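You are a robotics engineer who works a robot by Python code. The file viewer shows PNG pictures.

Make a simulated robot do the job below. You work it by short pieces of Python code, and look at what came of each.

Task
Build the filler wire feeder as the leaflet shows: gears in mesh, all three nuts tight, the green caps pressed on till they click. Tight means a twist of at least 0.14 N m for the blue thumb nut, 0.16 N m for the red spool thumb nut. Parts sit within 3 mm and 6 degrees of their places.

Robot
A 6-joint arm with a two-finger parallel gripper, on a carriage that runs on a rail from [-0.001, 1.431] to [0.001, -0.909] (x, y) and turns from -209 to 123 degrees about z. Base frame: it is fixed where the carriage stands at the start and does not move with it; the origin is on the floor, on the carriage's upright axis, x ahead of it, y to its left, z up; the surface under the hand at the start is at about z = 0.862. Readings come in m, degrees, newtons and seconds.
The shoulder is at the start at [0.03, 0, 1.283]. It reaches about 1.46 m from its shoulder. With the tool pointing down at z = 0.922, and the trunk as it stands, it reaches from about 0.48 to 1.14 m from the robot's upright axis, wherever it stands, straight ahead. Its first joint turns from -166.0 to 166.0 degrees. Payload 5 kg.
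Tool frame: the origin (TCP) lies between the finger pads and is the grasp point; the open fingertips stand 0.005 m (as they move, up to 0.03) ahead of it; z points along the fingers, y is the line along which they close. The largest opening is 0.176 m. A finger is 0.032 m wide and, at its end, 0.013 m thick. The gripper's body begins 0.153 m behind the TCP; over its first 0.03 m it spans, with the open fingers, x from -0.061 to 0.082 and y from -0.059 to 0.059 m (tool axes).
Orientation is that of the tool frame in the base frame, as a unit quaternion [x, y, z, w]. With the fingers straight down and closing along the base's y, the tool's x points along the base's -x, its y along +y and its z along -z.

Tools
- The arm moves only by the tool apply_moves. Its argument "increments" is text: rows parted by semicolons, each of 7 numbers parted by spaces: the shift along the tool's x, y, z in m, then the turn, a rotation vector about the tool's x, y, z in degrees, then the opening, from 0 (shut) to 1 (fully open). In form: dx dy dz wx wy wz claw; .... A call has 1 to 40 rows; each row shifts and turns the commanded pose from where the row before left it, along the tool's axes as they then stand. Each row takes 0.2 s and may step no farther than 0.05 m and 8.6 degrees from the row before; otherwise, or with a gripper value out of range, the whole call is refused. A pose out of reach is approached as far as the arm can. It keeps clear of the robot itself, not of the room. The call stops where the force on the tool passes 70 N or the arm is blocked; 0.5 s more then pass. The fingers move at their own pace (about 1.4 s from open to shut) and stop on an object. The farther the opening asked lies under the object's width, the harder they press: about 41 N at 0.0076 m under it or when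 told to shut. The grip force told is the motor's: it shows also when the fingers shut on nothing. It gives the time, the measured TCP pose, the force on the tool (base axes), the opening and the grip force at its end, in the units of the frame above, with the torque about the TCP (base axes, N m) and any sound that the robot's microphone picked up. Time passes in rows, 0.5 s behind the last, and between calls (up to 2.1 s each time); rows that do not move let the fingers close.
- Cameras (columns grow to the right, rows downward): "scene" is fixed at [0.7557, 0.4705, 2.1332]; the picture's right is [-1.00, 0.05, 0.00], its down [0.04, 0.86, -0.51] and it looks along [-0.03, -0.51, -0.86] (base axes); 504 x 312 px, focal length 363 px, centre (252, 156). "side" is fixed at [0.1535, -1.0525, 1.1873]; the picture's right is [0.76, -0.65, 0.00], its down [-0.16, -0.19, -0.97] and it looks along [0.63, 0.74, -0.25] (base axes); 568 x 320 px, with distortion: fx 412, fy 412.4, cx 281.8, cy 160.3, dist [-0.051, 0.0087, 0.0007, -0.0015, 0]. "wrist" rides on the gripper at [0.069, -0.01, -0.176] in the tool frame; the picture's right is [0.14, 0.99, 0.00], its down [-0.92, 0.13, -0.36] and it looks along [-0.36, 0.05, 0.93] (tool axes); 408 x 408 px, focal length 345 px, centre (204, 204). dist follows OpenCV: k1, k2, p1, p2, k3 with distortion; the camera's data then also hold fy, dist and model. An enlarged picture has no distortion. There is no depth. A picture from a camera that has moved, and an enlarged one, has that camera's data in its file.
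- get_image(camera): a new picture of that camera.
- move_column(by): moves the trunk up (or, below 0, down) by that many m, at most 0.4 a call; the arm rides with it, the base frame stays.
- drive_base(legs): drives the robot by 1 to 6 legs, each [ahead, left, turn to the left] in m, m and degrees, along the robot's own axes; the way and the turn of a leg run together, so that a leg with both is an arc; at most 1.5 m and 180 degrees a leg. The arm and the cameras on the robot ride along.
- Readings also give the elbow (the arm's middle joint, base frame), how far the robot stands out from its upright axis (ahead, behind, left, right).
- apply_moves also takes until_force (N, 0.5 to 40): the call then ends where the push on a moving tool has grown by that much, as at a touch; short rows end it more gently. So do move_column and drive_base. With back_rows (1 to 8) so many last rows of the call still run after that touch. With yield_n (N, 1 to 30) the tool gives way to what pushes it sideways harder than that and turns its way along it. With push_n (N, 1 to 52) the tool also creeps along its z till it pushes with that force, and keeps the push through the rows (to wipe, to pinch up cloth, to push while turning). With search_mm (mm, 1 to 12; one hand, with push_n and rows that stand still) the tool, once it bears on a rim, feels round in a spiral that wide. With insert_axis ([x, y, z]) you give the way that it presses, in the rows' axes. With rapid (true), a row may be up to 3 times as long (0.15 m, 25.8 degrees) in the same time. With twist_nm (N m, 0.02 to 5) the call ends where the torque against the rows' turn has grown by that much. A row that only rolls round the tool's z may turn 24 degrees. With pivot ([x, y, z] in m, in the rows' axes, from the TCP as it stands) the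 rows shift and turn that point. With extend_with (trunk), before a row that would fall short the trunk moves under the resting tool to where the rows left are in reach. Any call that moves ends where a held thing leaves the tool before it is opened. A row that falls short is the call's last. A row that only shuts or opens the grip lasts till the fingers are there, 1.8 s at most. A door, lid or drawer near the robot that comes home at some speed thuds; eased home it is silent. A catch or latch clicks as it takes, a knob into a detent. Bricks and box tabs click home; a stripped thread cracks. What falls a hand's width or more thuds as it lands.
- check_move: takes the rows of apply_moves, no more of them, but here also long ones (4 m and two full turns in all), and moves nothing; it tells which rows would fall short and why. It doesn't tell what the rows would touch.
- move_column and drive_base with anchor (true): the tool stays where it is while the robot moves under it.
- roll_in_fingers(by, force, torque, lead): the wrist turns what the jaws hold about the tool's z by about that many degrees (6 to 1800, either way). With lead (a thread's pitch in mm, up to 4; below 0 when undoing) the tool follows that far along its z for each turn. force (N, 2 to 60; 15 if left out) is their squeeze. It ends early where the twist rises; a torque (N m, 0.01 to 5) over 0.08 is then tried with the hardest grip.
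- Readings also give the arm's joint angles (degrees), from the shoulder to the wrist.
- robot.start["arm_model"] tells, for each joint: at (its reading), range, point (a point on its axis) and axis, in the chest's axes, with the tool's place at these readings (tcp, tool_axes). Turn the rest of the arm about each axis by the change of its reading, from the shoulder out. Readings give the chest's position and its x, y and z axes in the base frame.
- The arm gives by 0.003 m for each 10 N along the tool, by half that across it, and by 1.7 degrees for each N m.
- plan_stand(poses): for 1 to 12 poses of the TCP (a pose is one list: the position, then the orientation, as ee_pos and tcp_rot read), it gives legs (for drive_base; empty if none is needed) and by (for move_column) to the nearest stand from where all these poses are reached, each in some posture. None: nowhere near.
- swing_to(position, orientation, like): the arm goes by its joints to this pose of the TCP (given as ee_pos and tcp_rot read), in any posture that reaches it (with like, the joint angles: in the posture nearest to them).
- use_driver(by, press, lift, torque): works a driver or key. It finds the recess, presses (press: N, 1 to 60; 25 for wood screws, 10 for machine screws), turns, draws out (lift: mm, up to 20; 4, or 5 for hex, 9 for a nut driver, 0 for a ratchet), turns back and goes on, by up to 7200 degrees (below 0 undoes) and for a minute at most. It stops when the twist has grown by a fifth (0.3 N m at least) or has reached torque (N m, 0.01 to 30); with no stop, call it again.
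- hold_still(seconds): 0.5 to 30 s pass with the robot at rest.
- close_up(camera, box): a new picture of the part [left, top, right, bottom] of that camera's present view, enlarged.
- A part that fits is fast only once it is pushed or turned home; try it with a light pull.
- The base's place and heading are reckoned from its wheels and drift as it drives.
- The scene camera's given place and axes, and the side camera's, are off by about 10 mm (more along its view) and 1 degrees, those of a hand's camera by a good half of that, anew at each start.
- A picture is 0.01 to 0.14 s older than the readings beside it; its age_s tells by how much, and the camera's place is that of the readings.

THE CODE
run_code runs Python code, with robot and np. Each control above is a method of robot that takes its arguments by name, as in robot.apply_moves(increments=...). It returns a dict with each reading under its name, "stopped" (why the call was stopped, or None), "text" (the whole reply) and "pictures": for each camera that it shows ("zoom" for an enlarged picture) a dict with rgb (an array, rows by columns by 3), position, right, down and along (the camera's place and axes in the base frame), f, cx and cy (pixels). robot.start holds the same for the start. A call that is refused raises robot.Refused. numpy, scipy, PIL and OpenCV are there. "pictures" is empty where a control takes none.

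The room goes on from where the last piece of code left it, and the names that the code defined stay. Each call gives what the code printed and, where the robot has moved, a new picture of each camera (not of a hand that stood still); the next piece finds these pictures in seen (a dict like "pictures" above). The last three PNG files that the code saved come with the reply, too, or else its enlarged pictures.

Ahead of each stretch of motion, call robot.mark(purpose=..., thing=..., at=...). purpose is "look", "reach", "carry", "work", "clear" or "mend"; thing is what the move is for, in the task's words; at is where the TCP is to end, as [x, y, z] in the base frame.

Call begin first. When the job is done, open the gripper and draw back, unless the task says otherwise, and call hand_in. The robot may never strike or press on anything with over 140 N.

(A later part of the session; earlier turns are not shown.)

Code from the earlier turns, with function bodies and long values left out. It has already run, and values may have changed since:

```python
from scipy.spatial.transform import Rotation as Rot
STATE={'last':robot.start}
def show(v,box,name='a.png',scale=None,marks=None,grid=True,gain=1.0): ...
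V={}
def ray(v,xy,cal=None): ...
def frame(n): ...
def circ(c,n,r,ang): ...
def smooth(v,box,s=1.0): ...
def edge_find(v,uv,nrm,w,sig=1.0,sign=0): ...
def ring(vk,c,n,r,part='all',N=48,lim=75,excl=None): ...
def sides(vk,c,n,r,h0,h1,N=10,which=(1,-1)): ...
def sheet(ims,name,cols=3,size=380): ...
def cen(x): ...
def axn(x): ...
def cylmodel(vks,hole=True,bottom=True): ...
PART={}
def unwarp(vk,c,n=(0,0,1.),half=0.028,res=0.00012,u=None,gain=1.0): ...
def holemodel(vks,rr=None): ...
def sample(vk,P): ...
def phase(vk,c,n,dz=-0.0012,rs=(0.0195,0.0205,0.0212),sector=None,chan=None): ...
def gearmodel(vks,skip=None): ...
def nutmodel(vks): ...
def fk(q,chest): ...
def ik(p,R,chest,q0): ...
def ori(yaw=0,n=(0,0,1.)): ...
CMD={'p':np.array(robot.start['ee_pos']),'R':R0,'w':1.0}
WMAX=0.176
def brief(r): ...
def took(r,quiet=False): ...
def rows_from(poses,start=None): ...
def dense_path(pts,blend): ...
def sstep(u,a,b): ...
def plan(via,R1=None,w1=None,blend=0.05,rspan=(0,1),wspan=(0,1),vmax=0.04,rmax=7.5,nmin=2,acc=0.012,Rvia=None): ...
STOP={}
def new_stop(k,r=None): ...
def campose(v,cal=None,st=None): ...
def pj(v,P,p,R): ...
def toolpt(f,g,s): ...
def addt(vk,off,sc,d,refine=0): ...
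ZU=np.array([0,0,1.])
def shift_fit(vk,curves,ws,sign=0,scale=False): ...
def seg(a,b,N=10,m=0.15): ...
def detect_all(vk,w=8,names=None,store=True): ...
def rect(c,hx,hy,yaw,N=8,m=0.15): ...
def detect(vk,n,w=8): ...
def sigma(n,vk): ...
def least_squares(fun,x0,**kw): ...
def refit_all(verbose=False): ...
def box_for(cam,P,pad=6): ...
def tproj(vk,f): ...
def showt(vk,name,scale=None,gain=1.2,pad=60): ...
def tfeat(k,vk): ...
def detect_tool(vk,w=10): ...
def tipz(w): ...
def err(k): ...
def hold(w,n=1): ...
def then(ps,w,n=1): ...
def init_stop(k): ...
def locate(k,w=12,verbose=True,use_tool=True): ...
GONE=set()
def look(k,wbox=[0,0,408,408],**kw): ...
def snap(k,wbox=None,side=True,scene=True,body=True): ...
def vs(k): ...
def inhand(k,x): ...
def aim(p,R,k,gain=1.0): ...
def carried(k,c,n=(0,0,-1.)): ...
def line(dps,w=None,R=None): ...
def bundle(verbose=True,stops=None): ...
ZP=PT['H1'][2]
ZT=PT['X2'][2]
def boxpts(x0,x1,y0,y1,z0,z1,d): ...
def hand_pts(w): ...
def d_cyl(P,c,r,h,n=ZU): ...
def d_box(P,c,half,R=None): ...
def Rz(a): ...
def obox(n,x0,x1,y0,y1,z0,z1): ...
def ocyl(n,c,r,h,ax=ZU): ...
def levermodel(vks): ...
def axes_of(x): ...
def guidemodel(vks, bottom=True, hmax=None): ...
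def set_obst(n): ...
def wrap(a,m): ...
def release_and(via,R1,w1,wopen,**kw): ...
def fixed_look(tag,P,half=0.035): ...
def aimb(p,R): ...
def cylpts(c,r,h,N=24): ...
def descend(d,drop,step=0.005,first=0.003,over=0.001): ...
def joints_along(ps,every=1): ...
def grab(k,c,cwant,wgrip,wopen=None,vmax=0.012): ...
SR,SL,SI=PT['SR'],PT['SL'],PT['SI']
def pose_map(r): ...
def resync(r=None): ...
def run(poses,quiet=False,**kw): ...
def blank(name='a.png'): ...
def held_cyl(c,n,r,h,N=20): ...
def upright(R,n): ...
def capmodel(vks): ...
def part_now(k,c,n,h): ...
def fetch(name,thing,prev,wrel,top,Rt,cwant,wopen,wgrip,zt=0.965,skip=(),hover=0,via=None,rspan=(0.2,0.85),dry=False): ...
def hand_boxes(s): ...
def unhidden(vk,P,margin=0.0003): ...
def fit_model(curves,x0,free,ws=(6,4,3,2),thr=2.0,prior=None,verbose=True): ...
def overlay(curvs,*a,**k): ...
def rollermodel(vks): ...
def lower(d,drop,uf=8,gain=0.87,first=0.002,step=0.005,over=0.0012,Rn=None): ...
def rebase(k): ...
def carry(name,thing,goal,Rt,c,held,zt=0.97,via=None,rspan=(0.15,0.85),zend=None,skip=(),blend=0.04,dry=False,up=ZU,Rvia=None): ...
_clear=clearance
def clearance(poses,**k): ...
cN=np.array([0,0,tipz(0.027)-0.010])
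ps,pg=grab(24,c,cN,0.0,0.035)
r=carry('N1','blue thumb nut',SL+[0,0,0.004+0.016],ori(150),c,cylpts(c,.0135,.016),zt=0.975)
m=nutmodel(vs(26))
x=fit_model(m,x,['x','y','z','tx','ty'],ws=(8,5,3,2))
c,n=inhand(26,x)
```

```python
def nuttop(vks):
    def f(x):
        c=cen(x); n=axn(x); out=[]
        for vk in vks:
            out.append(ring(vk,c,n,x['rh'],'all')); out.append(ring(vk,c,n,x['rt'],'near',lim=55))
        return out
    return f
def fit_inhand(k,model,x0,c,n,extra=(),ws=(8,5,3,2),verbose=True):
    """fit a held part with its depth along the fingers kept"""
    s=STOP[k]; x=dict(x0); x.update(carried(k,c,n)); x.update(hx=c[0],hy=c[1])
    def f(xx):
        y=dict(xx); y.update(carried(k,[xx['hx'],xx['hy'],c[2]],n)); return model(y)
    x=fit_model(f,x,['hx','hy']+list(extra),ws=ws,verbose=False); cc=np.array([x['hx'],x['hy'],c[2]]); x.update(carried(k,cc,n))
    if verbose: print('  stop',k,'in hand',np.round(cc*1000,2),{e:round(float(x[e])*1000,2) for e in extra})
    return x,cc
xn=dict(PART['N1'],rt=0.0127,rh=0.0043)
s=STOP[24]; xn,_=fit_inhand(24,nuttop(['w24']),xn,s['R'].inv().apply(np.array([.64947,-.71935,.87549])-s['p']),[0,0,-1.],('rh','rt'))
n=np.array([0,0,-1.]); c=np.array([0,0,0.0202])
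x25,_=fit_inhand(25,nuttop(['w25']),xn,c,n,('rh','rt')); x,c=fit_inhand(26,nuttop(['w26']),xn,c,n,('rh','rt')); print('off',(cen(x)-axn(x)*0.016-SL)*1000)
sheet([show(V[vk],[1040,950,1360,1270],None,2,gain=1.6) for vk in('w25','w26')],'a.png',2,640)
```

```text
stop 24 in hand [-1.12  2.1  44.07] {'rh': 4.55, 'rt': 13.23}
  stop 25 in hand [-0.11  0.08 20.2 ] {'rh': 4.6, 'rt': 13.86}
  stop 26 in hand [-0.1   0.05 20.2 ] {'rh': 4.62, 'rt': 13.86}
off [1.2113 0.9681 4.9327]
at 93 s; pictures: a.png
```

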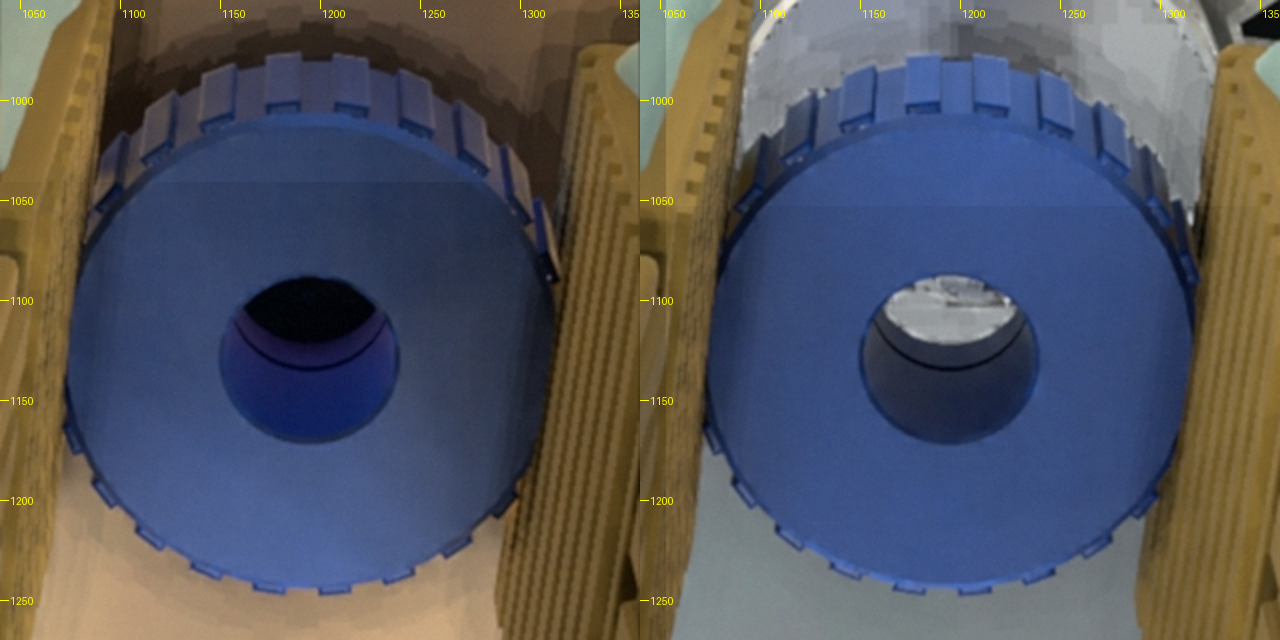

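```python
b=cen(x)-axn(x)*0.016
r=lower(SL-b,b[2]-SL[2]+0.009,uf=5,gain=0.8,first=0.0015,step=0.003); look(27,wbox=[0,0,408,340])
x,c27=fit_inhand(27,nuttop(['w27']),xn,c,n); print('off',(cen(x)-axn(x)*0.016-SL)*1000)
sheet([show(V['w27'],[1040,950,1360,1270],None,2,gain=1.6),show(V['sd27'],[1320,980,1480,1140],None,4,gain=1.4)],'a.png',2,640)
```

```text
clearance mm (row): {'finger-SL': (6.2, 1)}
stopped: stopped in row 6: the force on the tool changed by as much as was asked; the commanded pose now lies on the row's line, as far along as the tool got | time_s: 94.7 | ee_pos: [0.6638, -0.2899, 0.929] | tcp_rot: [0.966, -0.259, 0.0, 0.0] | force: [-0.3, 3.8, 0.4] | wrist_torque: [-0.05, 0.06, 0.0] | width: 0.0253 | grasp_force: 40.4 | joint angles: [-3.3, 32.0, 0.0, 121.1, 0.0, 27.0, -146.7] | chest [0.0002, -0.3266, 1.1325]
   >> joints allow a turn about the tool's z of: [320.0, -20.0] / stopped in row 6: the force on the tool changed by as much as was asked; the commanded pose now lies on the row's line, as far along as the tool got
   meas-cmd mm [1.   1.32 0.  ] deg [-0.   -0.   -0.02]
stop 27 marks ['P1', 'SR', 'A1', 'H1', 'H2'] bad [('SR', [2.0, -0.3])] tool feats 10 rms 0.79
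  true-read [ 0.22 -0.65 -0.56] [-0.14 -0.08  0.06] true-cmd [ 0.35  1.55 -0.59] [-0.14 -0.08  0.04] w 0.0253 2half,tip,ym [24.5  30.35  0.02]
  stop 27 in hand [-0.46  0.05 20.2 ] {}
off [-0.0864  0.2163 -9.25  ]
at 95 s; pictures: scene, wrist, side, a.png
```

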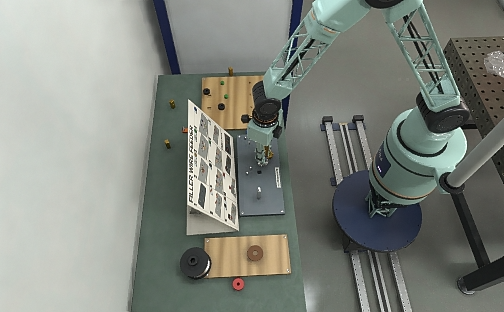

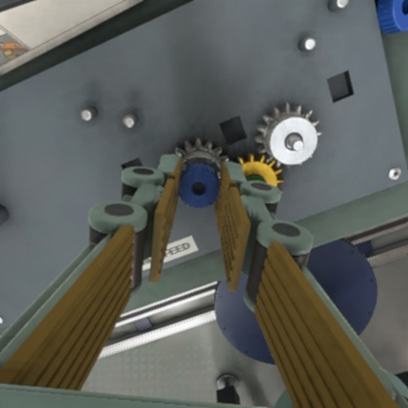

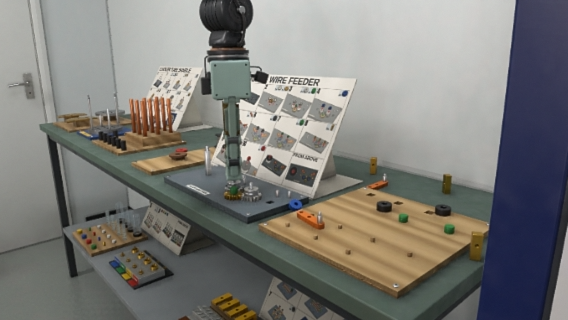

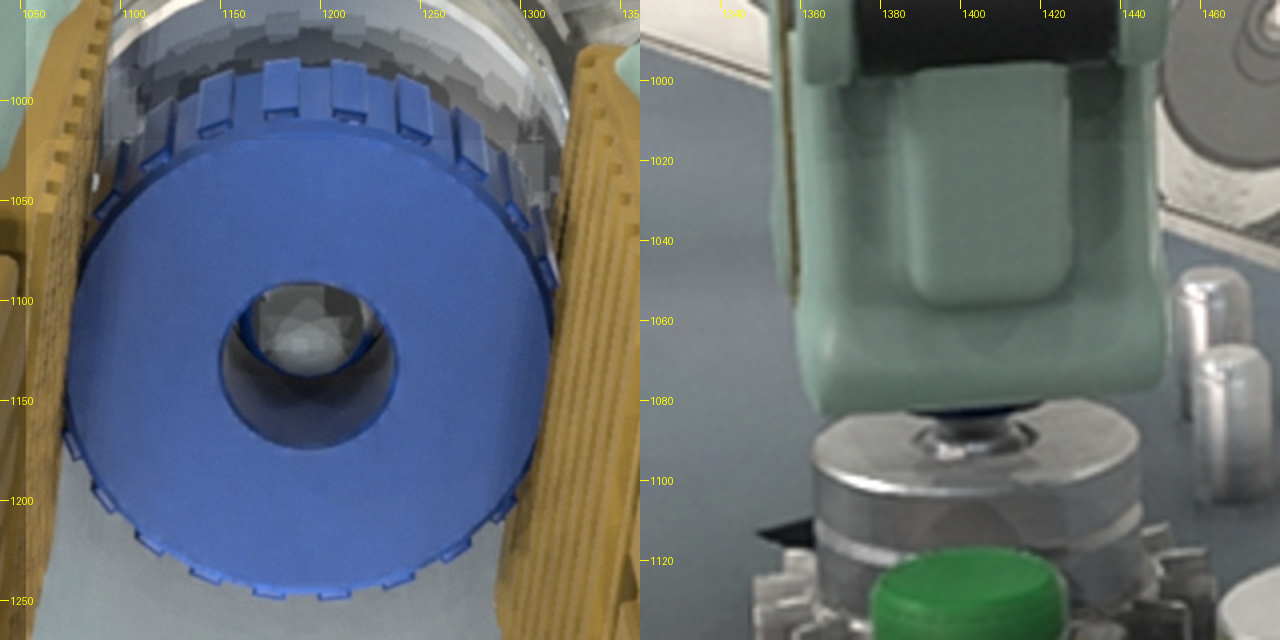

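```python
def roll_rows(deg,step=22.0,w=0.0,dz=0.0,first=(0,0,0)):
    N=int(np.ceil(abs(deg)/step+1)); wts=np.ones(N); wts[0]=wts[-1]=0.5; wts*=deg/wts.sum()
    p=CMD['p']+np.array(first); R=CMD['R']; out=[]
    for a in wts:
        R=R*Rot.from_rotvec([0,0,np.radians(a)]); p=p+R.apply([0,0,dz*a/deg]); out.append((p.copy(),R,w))
    return out
robot.mark(purpose='work',thing='blue thumb nut',at=[float(SL[0]),float(SL[1]),float(ZP+0.040+0.0202)])
ps=line([[0,0.0004,0]])+roll_rows(300,first=(0,0.0004,0)); clearance(ps,skip=('SL',))
r=run(ps,push_n=5,twist_nm=0.1); print(r['text']); look(28,wbox=[0,0,408,340])
x,c28=fit_inhand(28,nuttop(['w28']),xn,c,n); print('off',(cen(x)-axn(x)*0.016-SL)*1000)
sheet([show(V['w28'],[1040,950,1360,1270],None,2,gain=1.6),show(V['sd28'],[1320,980,1480,1140],None,4,gain=1.4)],'a.png',2,640)
```

```text
clearance mm (row): {'finger-R2': (11.4, 1), 'finger-C3': (11.7, 12)}
stopped: None | time_s: 100.3 | ee_pos: [0.6632, -0.2905, 0.9266] | tcp_rot: [0.966, 0.257, 0.003, -0.001] | force: [3.4, 2.5, 2.1] | wrist_torque: [0.14, 0.05, 0.0] | width: 0.0253 | grasp_force: 40.8 | joint angles: [-3.2, 32.0, 0.0, 121.4, 0.4, 26.3, 153.2] | chest [0.0003, -0.3262, 1.1325]
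   >> joints allow a turn about the tool's z of: [20.0, -320.0]
   meas-cmd mm [0. 0. 0.] deg [0. 0. 0.]
time_s: 100.3
ee_pos: [0.6632, -0.2905, 0.9266]
tcp_rot: [0.966, 0.257, 0.003, -0.001]
force: [3.4, 2.5, 2.1]
wrist_torque: [0.14, 0.05, 0.0]
width: 0.0253
grasp_force: 40.8
joint angles: [-3.2, 32.0, 0.0, 121.4, 0.4, 26.3, 153.2]
elbow: [0.4126, -0.3049, 1.6585]
joints allow a turn about the tool's z of: [20.0, -320.0]
trunk travel left (down, up): [-0.1, 0.25]
robot x, y, heading: [-0.0011, -0.3303, 0.0]
stands out: [0.74, 0.247, 1.988, 0.812]
chest position: [0.0003, -0.3262, 1.1325]
chest axes: [[1.0, -0.0001, -0.0001], [0.0001, 1.0, -0.0002], [0.0001, 0.0002, 1.0]]
stop 28 marks ['A1', 'H1', 'H3'] bad [] tool feats 13 rms 0.46
  true-read [ 0.47 -0.24  0.37] [-0.03 -0.06 -0.04] true-cmd [-0.41  0.63  0.34] [-0.03 -0.06 -0.04] w 0.0253 2half,tip,ym [24.7  30.32  0.12]
  stop 28 in hand [-0.22 -0.1  20.2 ] {}
off [ -0.0733   0.0012 -10.7185]
at 100 s; pictures: scene, wrist, side, a.png
```

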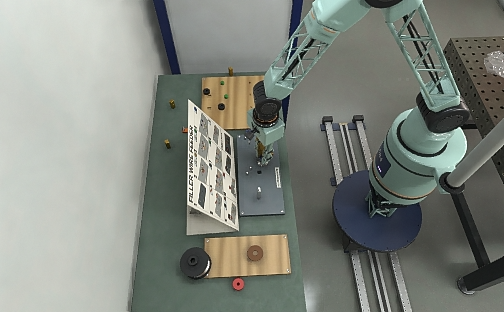

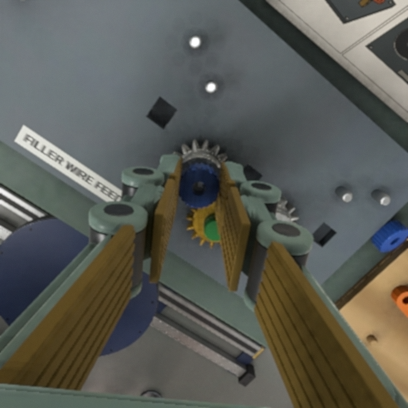

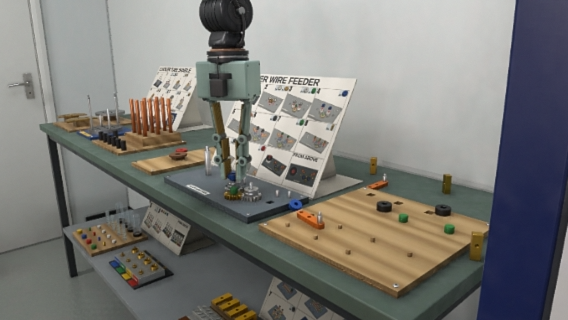

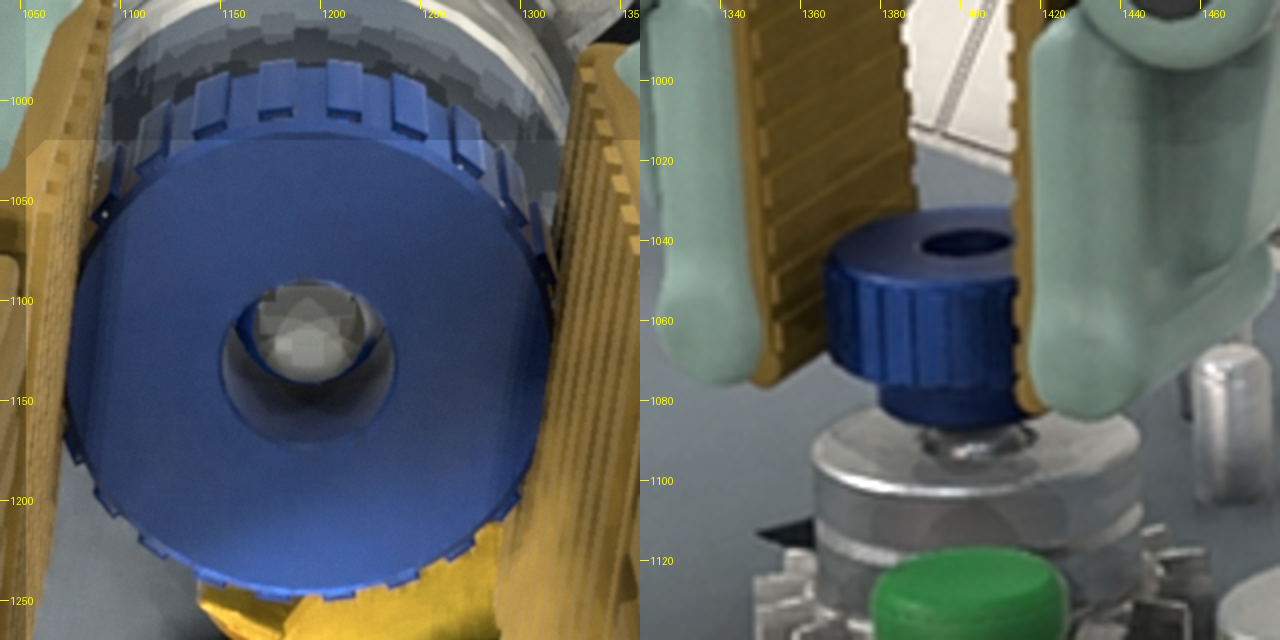

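```python
r=took(robot.roll_in_fingers(by=1300,force=15,torque=0.2,lead=1.25)); print(r['text']); resync(); CMD['w']=r['width']/WMAX
look(29,wbox=[0,0,408,340])
x=dict(xn); x.update(x=SL[0],y=SL[1],z=ZP+0.040,tx=0,ty=0); m=nutmodel(vs(29)); x=fit_model(m,x,['x','y','z'],ws=(8,5,3,2)); print('off',(cen(x)-[SL[0],SL[1],ZP])*1000)
sheet([show(V['w29'],[1040,950,1360,1270],None,2,gain=1.6),show(V['sd29'],[1320,980,1480,1140],None,4,gain=1.4)],'a.png',2,640)
```

```text
stopped: the twist at the wrist rose to the torque asked for | time_s: 159.8 | ee_pos: [0.6641, -0.2902, 0.9232] | tcp_rot: [-0.259, 0.966, -0.003, -0.003] | force: [0.0, 0.4, -0.7] | wrist_torque: [0.02, 0.03, 0.0] | width: 0.038 | grasp_force: 0.1 | joint angles: [-3.5, 32.4, 0.0, 121.1, -0.6, 26.8, -26.0] | chest [0.0002, -0.3265, 1.1325]
   >> mean force: [-0.01, 0.14, 0.43] / fingers rolled: 777.0 / strokes: 7
time_s: 159.8
ee_pos: [0.6641, -0.2902, 0.9232]
tcp_rot: [-0.259, 0.966, -0.003, -0.003]
force: [0.0, 0.4, -0.7]
mean force: [-0.01, 0.14, 0.43]
wrist_torque: [0.02, 0.03, 0.0]
width: 0.038
grasp_force: 0.1
joint angles: [-3.5, 32.4, 0.0, 121.1, -0.6, 26.8, -26.0]
elbow: [0.4137, -0.3024, 1.6567]
trunk travel left (down, up): [-0.1, 0.25]
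robot x, y, heading: [-0.001, -0.3303, 0.0]
stands out: [0.729, 0.247, 1.988, 0.812]
chest position: [0.0002, -0.3265, 1.1325]
chest axes: [[1.0, -0.0001, 0.0], [0.0001, 1.0, 0.0], [0.0, 0.0, 1.0]]
fingers rolled: 777.0
strokes: 7
stopped: the twist at the wrist rose to the torque asked for
stop 29 marks ['SR', 'SL', 'A1', 'B1', 'B2', 'H1'] bad [] tool feats 14 rms 0.44
  true-read [-0.13 -0.33  0.3 ] [ 0.13 -0.01 -0.03] true-cmd [-1.    0.55  0.27] [ 0.13 -0.01 -0.03] w 0.038 2half,tip,ym [38.88 31.05 -0.01]
{'x': 664.24, 'y': -290.12, 'z': 901.88, 'r': 13.47, 'rh': 4.55, 'tx': 0.0, 'ty': 0.0, 'rt': 13.23, 'hx': -1.12, 'hy': 2.1} mad px 0.5
off [ 0.5029  0.5444 38.3768]
at 160 s; pictures: scene, wrist, side, a.png
```

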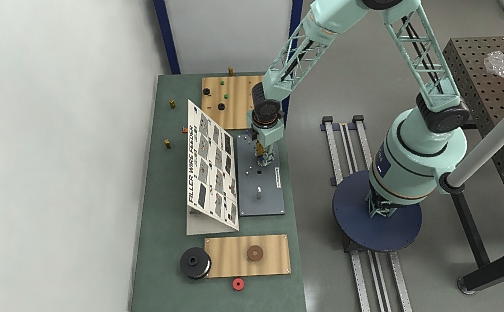

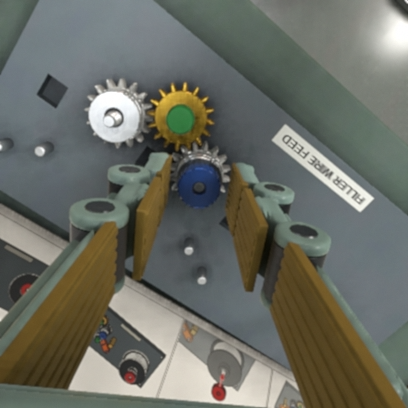

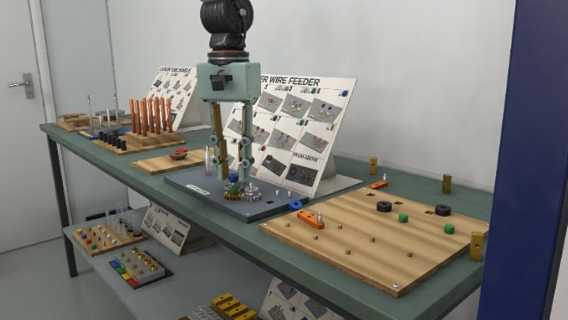

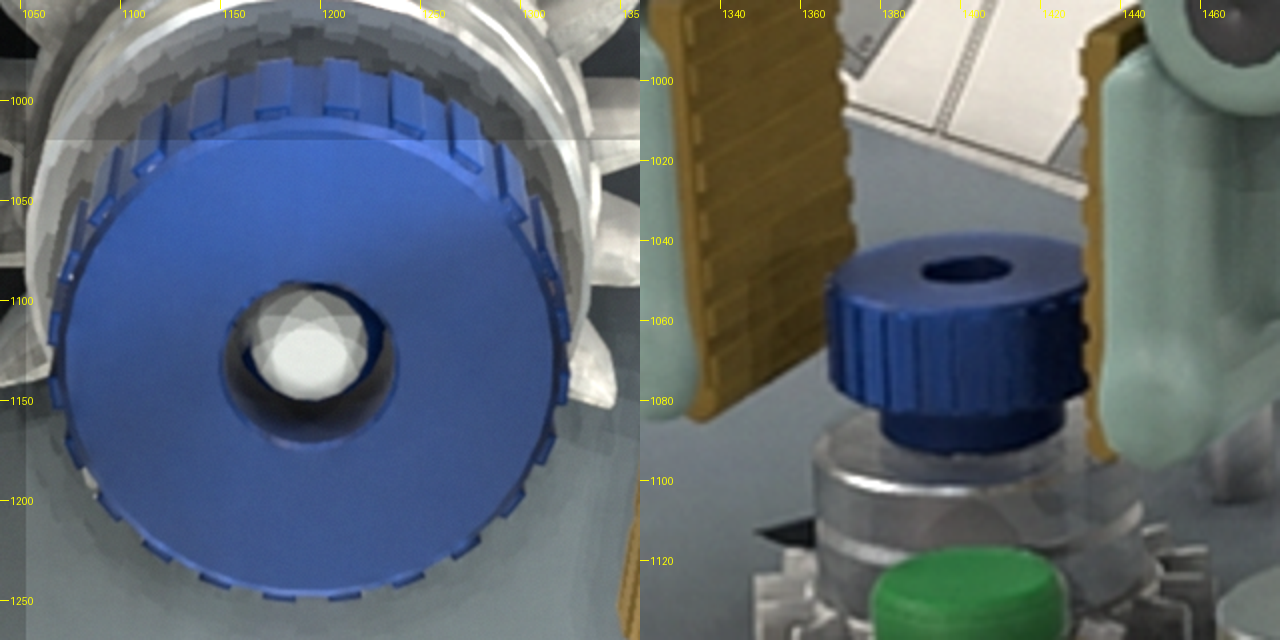

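```python
def z_on_axis(vk,uv,P):
    p,d=ray(vk,uv); t=((P[:2]-p[:2])@d[:2])/(d[:2]@d[:2]); return p+d*t
for vk,uv in(('sd28',(1401.7,1040.6)),('sd29',(1401.7,1047.3))): print((z_on_axis(vk,uv,SL)-[SL[0],SL[1],ZP])*1000)
ocyl('N1',[SL[0],SL[1],ZP+.0406],.0135,.016)
x2=PART['N2']; n2=axn(x2); print(x2)
for yaw in(90,80,100,-90):
  for dep in(0.009,):
    Rt=ori(yaw,n2); g=cen(x2)-Rt.apply([0,0,tipz(.027)-dep]); print(yaw,dep); _clear([(g,Rt,0.035/WMAX)],start=False); joints_along([(g,Rt,0)])
```

```text
[ 0.0947 -0.0635 43.8846]
[-0.0014  0.001  41.209 ]
{'x': np.float64(0.7113681792999865), 'y': np.float64(-0.45013204209051316), 'z': np.float64(0.8655507430707279), 'r': np.float64(0.013283095240127003), 'rh': np.float64(0.0043364040292276276), 'tx': np.float64(-0.0771514483632212), 'ty': np.float64(-0.5500341746029059)}
90 0.009
  clearance mm (row): {'finger-table': (-0.3, 1), 'finger-plate': (0.4, 1), 'finger-N2': (3.9, 1), 'finger-tray': (4.6, 1), 'finger-L1': (11.4, 1), 'finger-P2': (11.8, 1)}
Traceback (most recent call last):
  File "code70", line 9, in <module>
    Rt=ori(yaw,n2); g=cen(x2)-Rt.apply([0,0,tipz(.027)-dep]); print(yaw,dep); _clear([(g,Rt,0.035/WMAX)],start=False); joints_along([(g,Rt,0)])
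                                                                                                                       ~~~~~~~~~~~~^^^^^^^^^^^^
  File "code43", line 7, in joints_along
    out=np.array(out); print('  joints end',np.round(out[-1],1),'min|q5|',np.round(np.abs(out[:,4]).min(),1),'max step',np.round(np.abs(np.diff(out[:,:6],axis=0)).max(0),1),'max err',round(out[:,6].max(),3),'q7 range',np.round([out[:,5].min(),out[:,5].max()]))
                                                                                                                                 ~~~~~~~~~~~~~~~~~~~~~~~~~~~~~~~~~~~~~^^^
ValueError: zero-size array to reduction operation maximum which has no identity
at 160 s; pictures: none, as the robot has not moved
```

```python
def joints_along(ps,every=1):
    q=np.array(STATE['last']['joint angles']); ch=np.array(STATE['last']['chest position']); out=[q[[0,1,3,4,5,6]].tolist()+[0]]
    for p,R,w in ps:
        q,e=ik(p,R,ch,q); out.append(np.r_[q[[0,1,3,4,5,6]],e])
    out=np.array(out); print('  joints end',np.round(out[-1],1),'min|q5|',np.round(np.abs(out[:,4]).min(),1),'max step',np.round(np.abs(np.diff(out[:,:6],axis=0)).max(0),1),'max err',round(out[:,6].max(),3),'q7 range',np.round([out[:,5].min(),out[:,5].max()]))
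B=lambda P,h: np.array([P[0],P[1],ZP+h])
im1=overlay([ring('sd0',B(SL,0.025),ZU,0.0045,N=60),ring('sd0',B(SL,0.024),ZU,0.005,'near',N=40)],None,pad=10,size=500,gain=1.2)
im2=overlay([ring('sd29',B(SL,0.025),ZU,0.0085,'near',N=60),ring('sd29',B(SL,0.041),ZU,0.0044,N=60),ring('sd29',B(SL,0.024),ZU,0.015,'near',N=60)],None,pad=6,size=500,gain=1.6)
sheet(im1+im2,'a.png',2,500)
for yaw,dep,off in[(90,.008,0),(90,.007,0),(100,.007,0),(80,.007,0),(70,.007,0),(110,.007,0),(90,.008,.002),(90,.008,-.002)]:
    Rt=ori(yaw,n2); g=cen(x2)-Rt.apply([off,0,tipz(.027)-dep]); print(yaw,dep,off,end=' '); _clear([(g,Rt,0.034/WMAX)],start=False,lim=0.006)
joints_along([(g,Rt,0)])
```

```text
90 0.008 0   clearance mm (row): {'finger-table': (0.6, 1), 'finger-plate': (1.5, 1), 'finger-N2': (3.4, 1), 'finger-tray': (4.7, 1)}
90 0.007 0   clearance mm (row): {'finger-table': (1.4, 1), 'finger-plate': (2.5, 1), 'finger-N2': (3.4, 1), 'finger-tray': (4.7, 1)}
100 0.007 0   clearance mm (row): {'finger-table': (-1.0, 1), 'finger-tray': (-0.6, 1), 'finger-N2': (3.4, 1), 'finger-plate': (4.5, 1), 'finger-L1': (4.6, 1)}
80 0.007 0   clearance mm (row): {'finger-tray': (0.7, 1), 'finger-table': (2.6, 1), 'finger-plate': (2.8, 1), 'finger-N2': (3.4, 1)}
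70 0.007 0   clearance mm (row): {'finger-tray': (-2.3, 1), 'finger-table': (0.0, 1), 'finger-plate': (2.8, 1), 'finger-N2': (3.5, 1)}
110 0.007 0   clearance mm (row): {'finger-tray': (-3.7, 1), 'finger-table': (-3.0, 1), 'finger-L1': (0.1, 1), 'finger-N2': (3.4, 1), 'finger-plate': (5.3, 1)}
90 0.008 0.002   clearance mm (row): {'finger-plate': (1.5, 1), 'finger-table': (1.6, 1), 'finger-N2': (3.4, 1)}
90 0.008 -0.002   clearance mm (row): {'finger-table': (-0.5, 1), 'finger-plate': (2.6, 1), 'finger-tray': (2.8, 1), 'finger-N2': (3.4, 1)}
  joints end [  25.3   43.8  110.4   44.    46.  -152.     0. ] min|q5| 26.8 max step [ 28.8  11.4  10.7  44.6  19.2 126. ] max err 0.0 q7 range [-152.  -26.]
at 160 s; pictures: a.png
```

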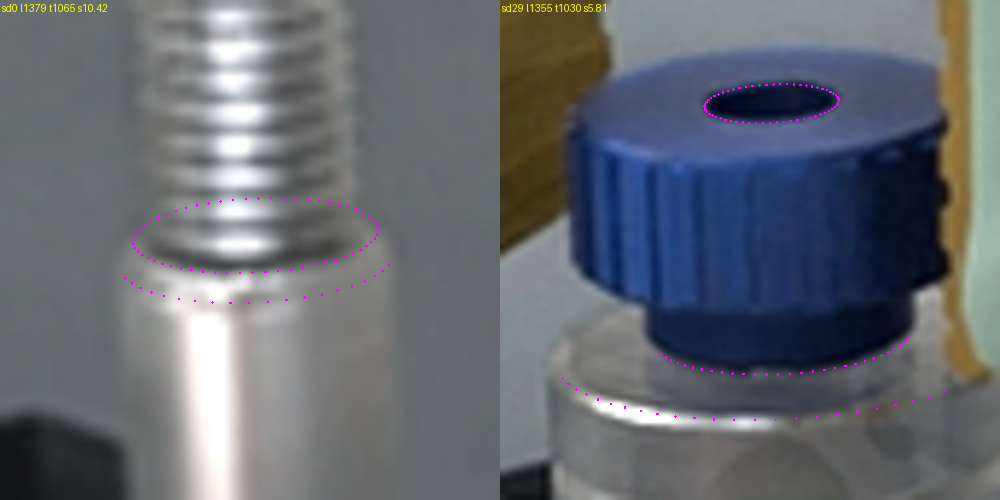

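```python
import io,contextlib
def quiet_clear(poses,**k):
    with contextlib.redirect_stdout(io.StringIO()): return _clear(poses,start=False,**k)
res=[]
for yaw in(82,84,86,88):
    for off in(0,0.0007,0.0014):
        Rt=ori(yaw,n2); g=cen(x2)-Rt.apply([off,0,tipz(.027)-0.0075]); o=quiet_clear([(g,Rt,0.034/WMAX)],skip=('N2',)); res.append((min(v[0] for v in o.values()),yaw,off,{k:v[0] for k,v in o.items() if v[0]<5}))
for a in sorted(res,key=lambda a:-a[0])[:4]: print(a)
cN2=np.array([0.0005,0,tipz(.027)-0.0075]); Rt=ori(84,n2); g=cen(x2)-Rt.apply(cN2)
rebase(29); a=CMD['p'].copy(); hov=g+n2*0.02
ps=plan([[a[0],a[1],0.975],hov+n2*0.075,hov],Rt,0.034/WMAX,blend=0.04,acc=0.007,rspan=(0.15,0.8)); print(len(ps)); clearance(ps); joints_along(ps)
robot.mark(purpose='reach',thing='second blue thumb nut',at=[float(v) for v in g])
r=run(ps); look(30)
x=dict(x2); m=nutmodel(['w30','w1','sd0','sc0']); x=fit_model(m,x,['x','y','z','tx','ty','r','rh'],ws=(6,4,3,2)); c,n=inhand(30,x)
overlay(m(x),'a.png',pad=40,size=400,gain=1.5,cols=2)
```

```text
(2.3, 84, 0, {'finger-plate': 2.3, 'finger-tray': 2.4, 'finger-table': 2.6})
(2.2, 82, 0.0014, {'finger-plate': 2.2, 'finger-tray': 2.6, 'finger-table': 3.5})
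(2.2, 84, 0.0014, {'finger-plate': 2.2, 'finger-table': 3.4, 'finger-tray': 3.8})
(2.2, 86, 0.0007, {'finger-plate': 2.2, 'finger-table': 2.4, 'finger-tray': 4.2})
16
  clearance mm (row): {'finger-N1': (5.4, 2), 'finger-R2': (7.5, 1), 'finger-tray': (8.4, 16)}
  joints end [  25.9   42.5  109.9   42.4   47.5 -144.6    0. ] min|q5| 26.8 max step [ 3.9  2.7  3.7  7.9  5.3 16.4] max err 0.0 q7 range [-145.  -26.]
stopped: None | time_s: 163.6 | ee_pos: [0.7073, -0.4729, 0.9023] | tcp_rot: [-0.642, 0.716, 0.179, 0.208] | force: [0.3, -0.4, -0.1] | wrist_torque: [-0.01, -0.03, -0.02] | width: 0.034 | grasp_force: 0.0 | joint angles: [26.0, 42.6, 0.0, 110.1, 42.8, 47.5, -144.8] | chest [0.0002, -0.3265, 1.1325]
   >> joints allow a turn about the tool's z of: [310.0, -20.0]
   meas-cmd mm [-0.42 -1.75  0.12] deg [ 0.14 -0.01 -0.24]
stop 30 marks ['P1', 'P3', 'P4', 'T1', 'U2', 'A1', 'A2', 'B1', 'B2'] bad [('U2', [-3.7, 3.2])] tool feats 10 rms 1.34
  true-read [ 0.22 -0.31 -1.03] [0.15 0.02 0.02] true-cmd [-1.07 -1.18 -0.93] [ 0.29  0.01 -0.22] w 0.034 2half,tip,ym [34.6  31.06  0.08]
{'x': 711.39, 'y': -450.1, 'z': 865.53, 'r': 13.43, 'rh': 4.43, 'tx': -3.86, 'ty': -31.16} mad px 0.32
  in hand: centre mm [-0.9  -0.9  42.71] axis off deg [-0.68 -0.51]
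at 164 s; pictures: scene, wrist, side, a.png
```

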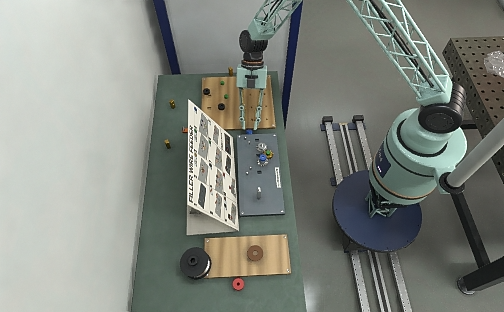

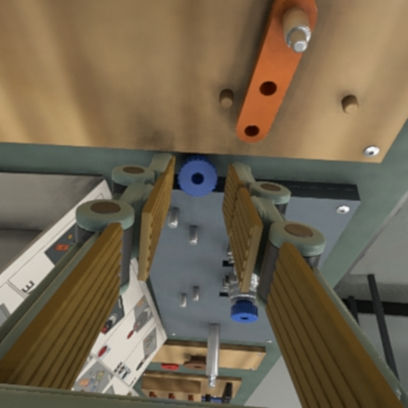

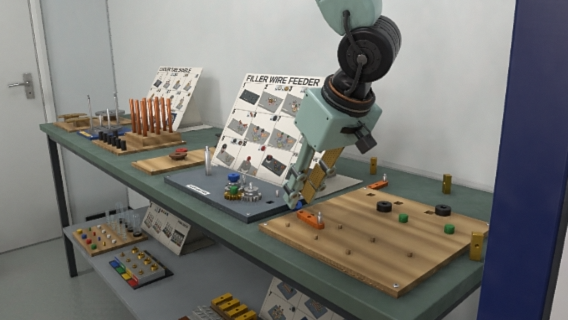

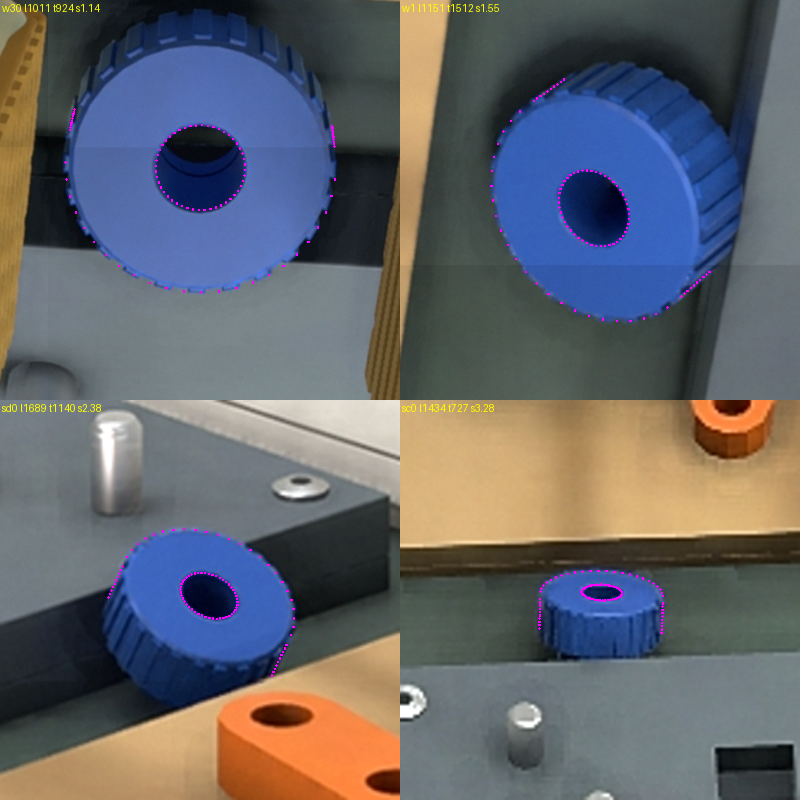

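```python
rebase(30)
ps,pg=grab(30,c,[0.0003,0,tipz(.027)-0.008],0.0,0.033,vmax=0.006); clearance(ps,lim=0.006)
r=run(ps,until_force=5)
r=run(hold(0.0,2)); assert 0.024<r['width']<0.029
look(31,wbox=[60,60,340,340])
m=nutmodel(vs(31)); x=fit_model(m,x,['x','y','z','tx','ty'],ws=(8,5,3,2)); c,n=inhand(31,x)
overlay(m(x),'a.png',pad=40,size=460,gain=1.5)
```

```text
clearance mm (row): {'finger-plate': (1.8, 5), 'finger-tray': (2.3, 2), 'finger-table': (2.4, 5), 'finger-N2': (2.8, 3)}
stopped: stopped in row 5: the force on the tool changed by as much as was asked; the commanded pose now lies on the row's line, as far along as the tool got | time_s: 165.5 | ee_pos: [0.7105, -0.4606, 0.8852] | tcp_rot: [-0.642, 0.715, 0.182, 0.207] | force: [1.0, -0.3, 0.7] | wrist_torque: [0.03, 0.0, -0.03] | width: 0.0329 | grasp_force: 0.0 | joint angles: [25.1, 43.7, 0.0, 110.4, 44.3, 46.2, -145.8] | chest [0.0001, -0.3265, 1.1325]
   >> joints allow a turn about the tool's z of: [310.0, -20.0] / stopped in row 5: the force on the tool changed by as much as was asked; the commanded pose now lies on the row's line, as far along as the tool got
   meas-cmd mm [1.5  0.26 0.39] deg [0.04 0.26 0.15]
stopped: None | time_s: 166.2 | ee_pos: [0.7105, -0.4606, 0.8852] | tcp_rot: [-0.642, 0.715, 0.182, 0.207] | force: [0.7, 0.3, 0.0] | wrist_torque: [-0.02, 0.0, -0.01] | width: 0.0256 | grasp_force: 40.1 | joint angles: [25.1, 43.7, 0.0, 110.4, 44.3, 46.2, -145.8] | chest [0.0002, -0.3265, 1.1325]
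   >> mean force: [0.1, -0.2, 0.28] / joints allow a turn about the tool's z of: [310.0, -20.0]
   meas-cmd mm [1.5  0.26 0.39] deg [0.04 0.26 0.15]
stop 31 marks ['A1', 'B1', 'B2'] bad [] tool feats 10 rms 0.42
  true-read [-0.12 -1.07 -0.03] [ 0.02 -0.13 -0.14] true-cmd [0.5  0.06 0.34] [0.07 0.13 0.  ] w 0.0256 2half,tip,ym [24.85 30.5   0.03]
{'x': 711.46, 'y': -450.36, 'z': 865.9, 'r': 13.43, 'rh': 4.43, 'tx': -5.06, 'ty': -31.81} mad px 0.33
  in hand: centre mm [ 0.59  0.33 22.36] axis off deg [0.01 0.54]
at 166 s; pictures: scene, wrist, side, a.png
```

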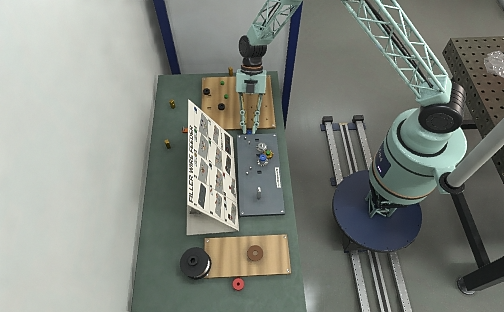

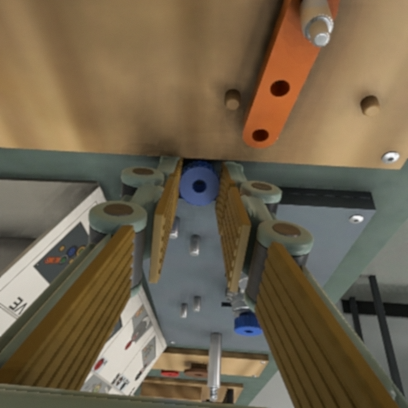

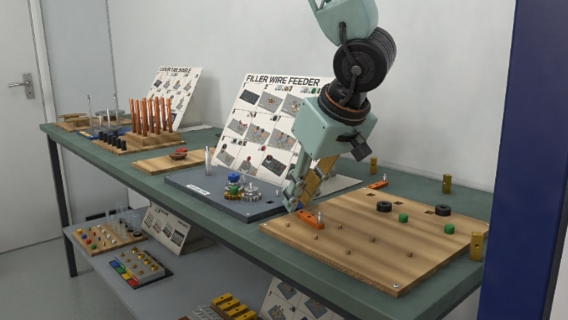

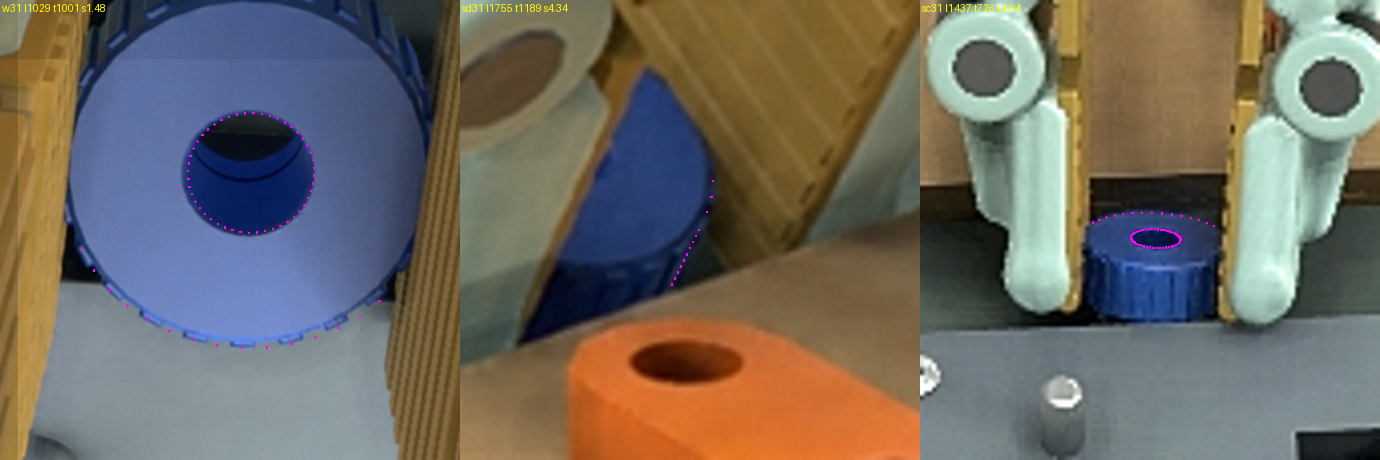

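```python
xn.update(rh=0.00461,rt=0.01386)
n=np.array([0,0,-1.]); _,c=fit_inhand(31,nuttop(['w31']),xn,np.array([0.0006,0,c[2]]),n)
rebase(31); BIAS={'p':np.array([-0.0002,0.0005,-0.0005]),'r':np.zeros(3)}; up=(n2+ZU)/np.linalg.norm(n2+ZU)
r=carry('N2','second blue thumb nut',SR+[0,0,0.004+0.016],ori(150),c,cylpts(c,.0135,.011),up=up,via=lambda a,p:[a+up*0.085,[p[0],p[1],0.972],p],rspan=(0.2,0.88)); look(32)
x,c=fit_inhand(32,nuttop(['w32']),xn,c,n); b=cen(x)-axn(x)*0.016; print('off',(b-SR)*1000)
sheet([show(V[vk],[1040,930,1360,1250],None,2,gain=1.6) for vk in('w31','w32')],'a.png',2,640)
```

```text
stop 31 in hand [ 0.47  0.14 22.36] {}
rows 18
  clearance mm (row): {'held-table': (2.3, 1), 'held-plate': (2.6, 1), 'finger-tray': (3.3, 1), 'finger-plate': (3.4, 1), 'finger-table': (3.8, 1), 'held-tray': (9.2, 2)}
  joints end [   2.8   30.6  120.8   -0.    28.6 -152.7    0. ] min|q5| 28.6 max step [2.6 1.7 1.8 4.4 2.7 2. ] max err 0.0 q7 range [-155. -142.]
stopped: None | time_s: 170.2 | ee_pos: [0.6649, -0.3558, 0.9446] | tcp_rot: [0.967, -0.256, 0.002, 0.002] | force: [0.9, 0.5, -0.8] | wrist_torque: [-0.01, 0.0, -0.04] | width: 0.0256 | grasp_force: 40.5 | joint angles: [2.4, 30.6, 0.0, 120.7, -0.3, 28.6, -152.3] | chest [0.0001, -0.3264, 1.1325]
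   >> joints allow a turn about the tool's z of: [320.0, -20.0]
   meas-cmd mm [2.11 0.18 0.26] deg [-0.28 -0.16  0.34]
stop 32 marks ['P1', 'T1', 'A2', 'B1', 'B2', 'H1', 'H3'] bad [] tool feats 10 rms 0.58
  true-read [0.37 0.78 0.64] [ 0.13  0.07 -0.14] true-cmd [1.61 1.83 0.88] [-0.15 -0.09  0.2 ] w 0.0256 2half,tip,ym [24.76 30.39 -0.01]
  stop 32 in hand [ 0.45  0.11 22.36] {}
off [1.8725 1.265  5.3787]
at 170 s; pictures: scene, wrist, side, a.png
```

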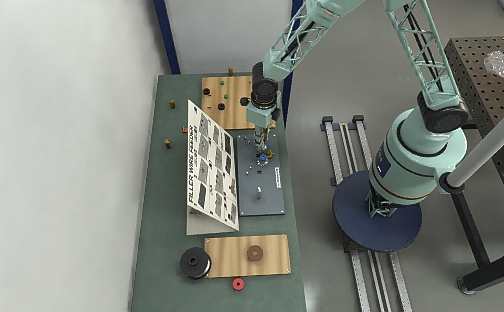

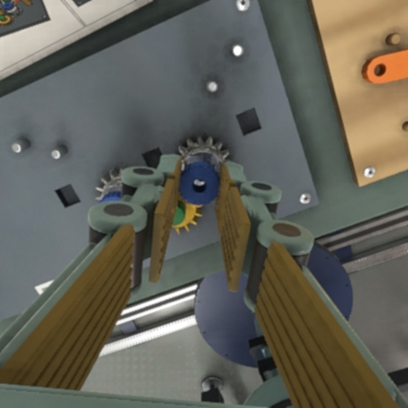

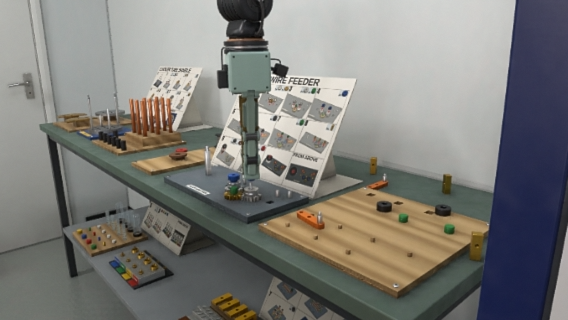

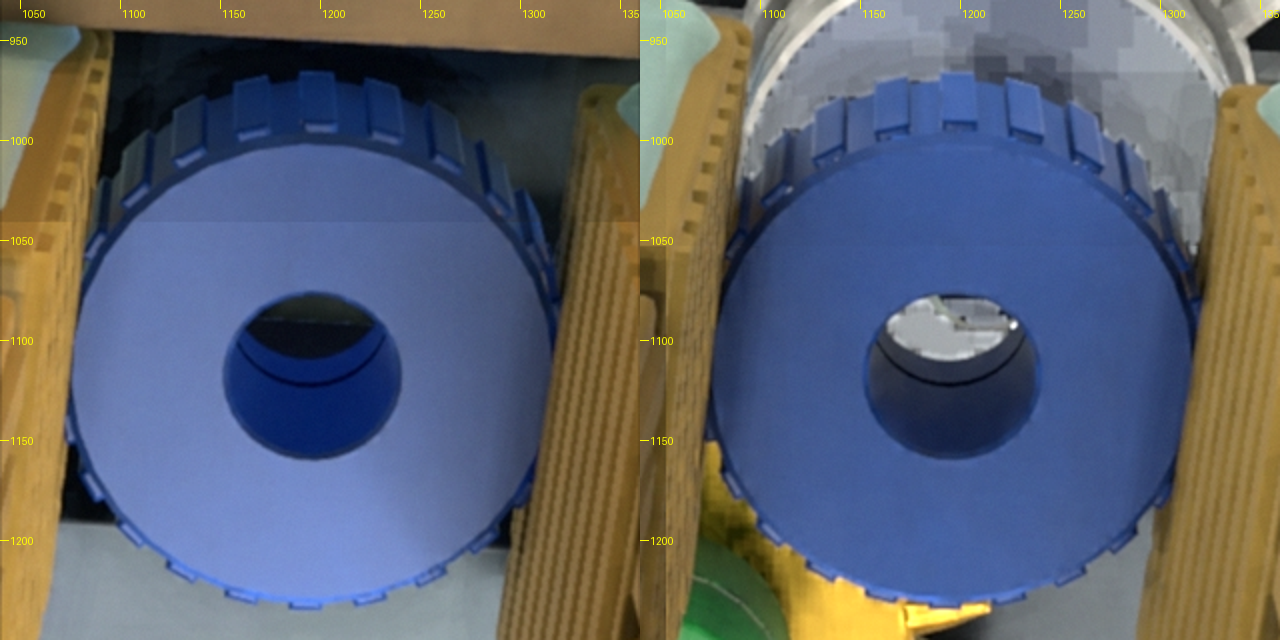

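```python
Rn=Rot.from_rotvec(-err(32)[1].as_rotvec()*[1,1,0])*CMD['R']
r=lower(SR-b,b[2]-SR[2]+0.009,uf=5,gain=0.82,first=0.0015,step=0.003,Rn=Rn); look(33,wbox=[0,0,408,340])
x,c33=fit_inhand(33,nuttop(['w33']),xn,c,n); print('off',(cen(x)-axn(x)*0.016-SR)*1000)
sheet([show(V['w33'],[1040,930,1360,1250],None,2,gain=1.6),show(V['sd33'],[1425,1020,1585,1180],None,4,gain=1.4)],'a.png',2,640)
```

```text
clearance mm (row): {'finger-SR': (5.8, 1)}
stopped: stopped in row 6: the force on the tool changed by as much as was asked; the commanded pose now lies on the row's line, as far along as the tool got | time_s: 172.1 | ee_pos: [0.6639, -0.3572, 0.9312] | tcp_rot: [0.966, -0.257, 0.001, 0.003] | force: [-0.5, -0.5, 1.0] | wrist_torque: [-0.1, 0.09, 0.0] | width: 0.0256 | grasp_force: 40.4 | joint angles: [2.5, 31.7, 0.0, 121.2, -0.6, 27.2, -152.1] | chest [0.0002, -0.3265, 1.1325]
   >> joints allow a turn about the tool's z of: [320.0, -20.0] / stopped in row 6: the force on the tool changed by as much as was asked; the commanded pose now lies on the row's line, as far along as the tool got
   meas-cmd mm [ 2.64 -0.19  0.  ] deg [-0.52 -0.11  0.2 ]
stop 33 marks ['P1', 'T1', 'A1', 'A2', 'B1', 'H1', 'H3'] bad [] tool feats 10 rms 0.61
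  true-read [-0.61  0.96 -0.22] [ 0.06 -0.01  0.02] true-cmd [ 1.15  1.65 -0.25] [-0.46 -0.12  0.23] w 0.0256 2half,tip,ym [24.95 30.37 -0.05]
  stop 33 in hand [ 0.55  0.08 22.36] {}
off [-0.0497 -0.0727 -8.8812]
at 172 s; pictures: scene, wrist, side, a.png
```

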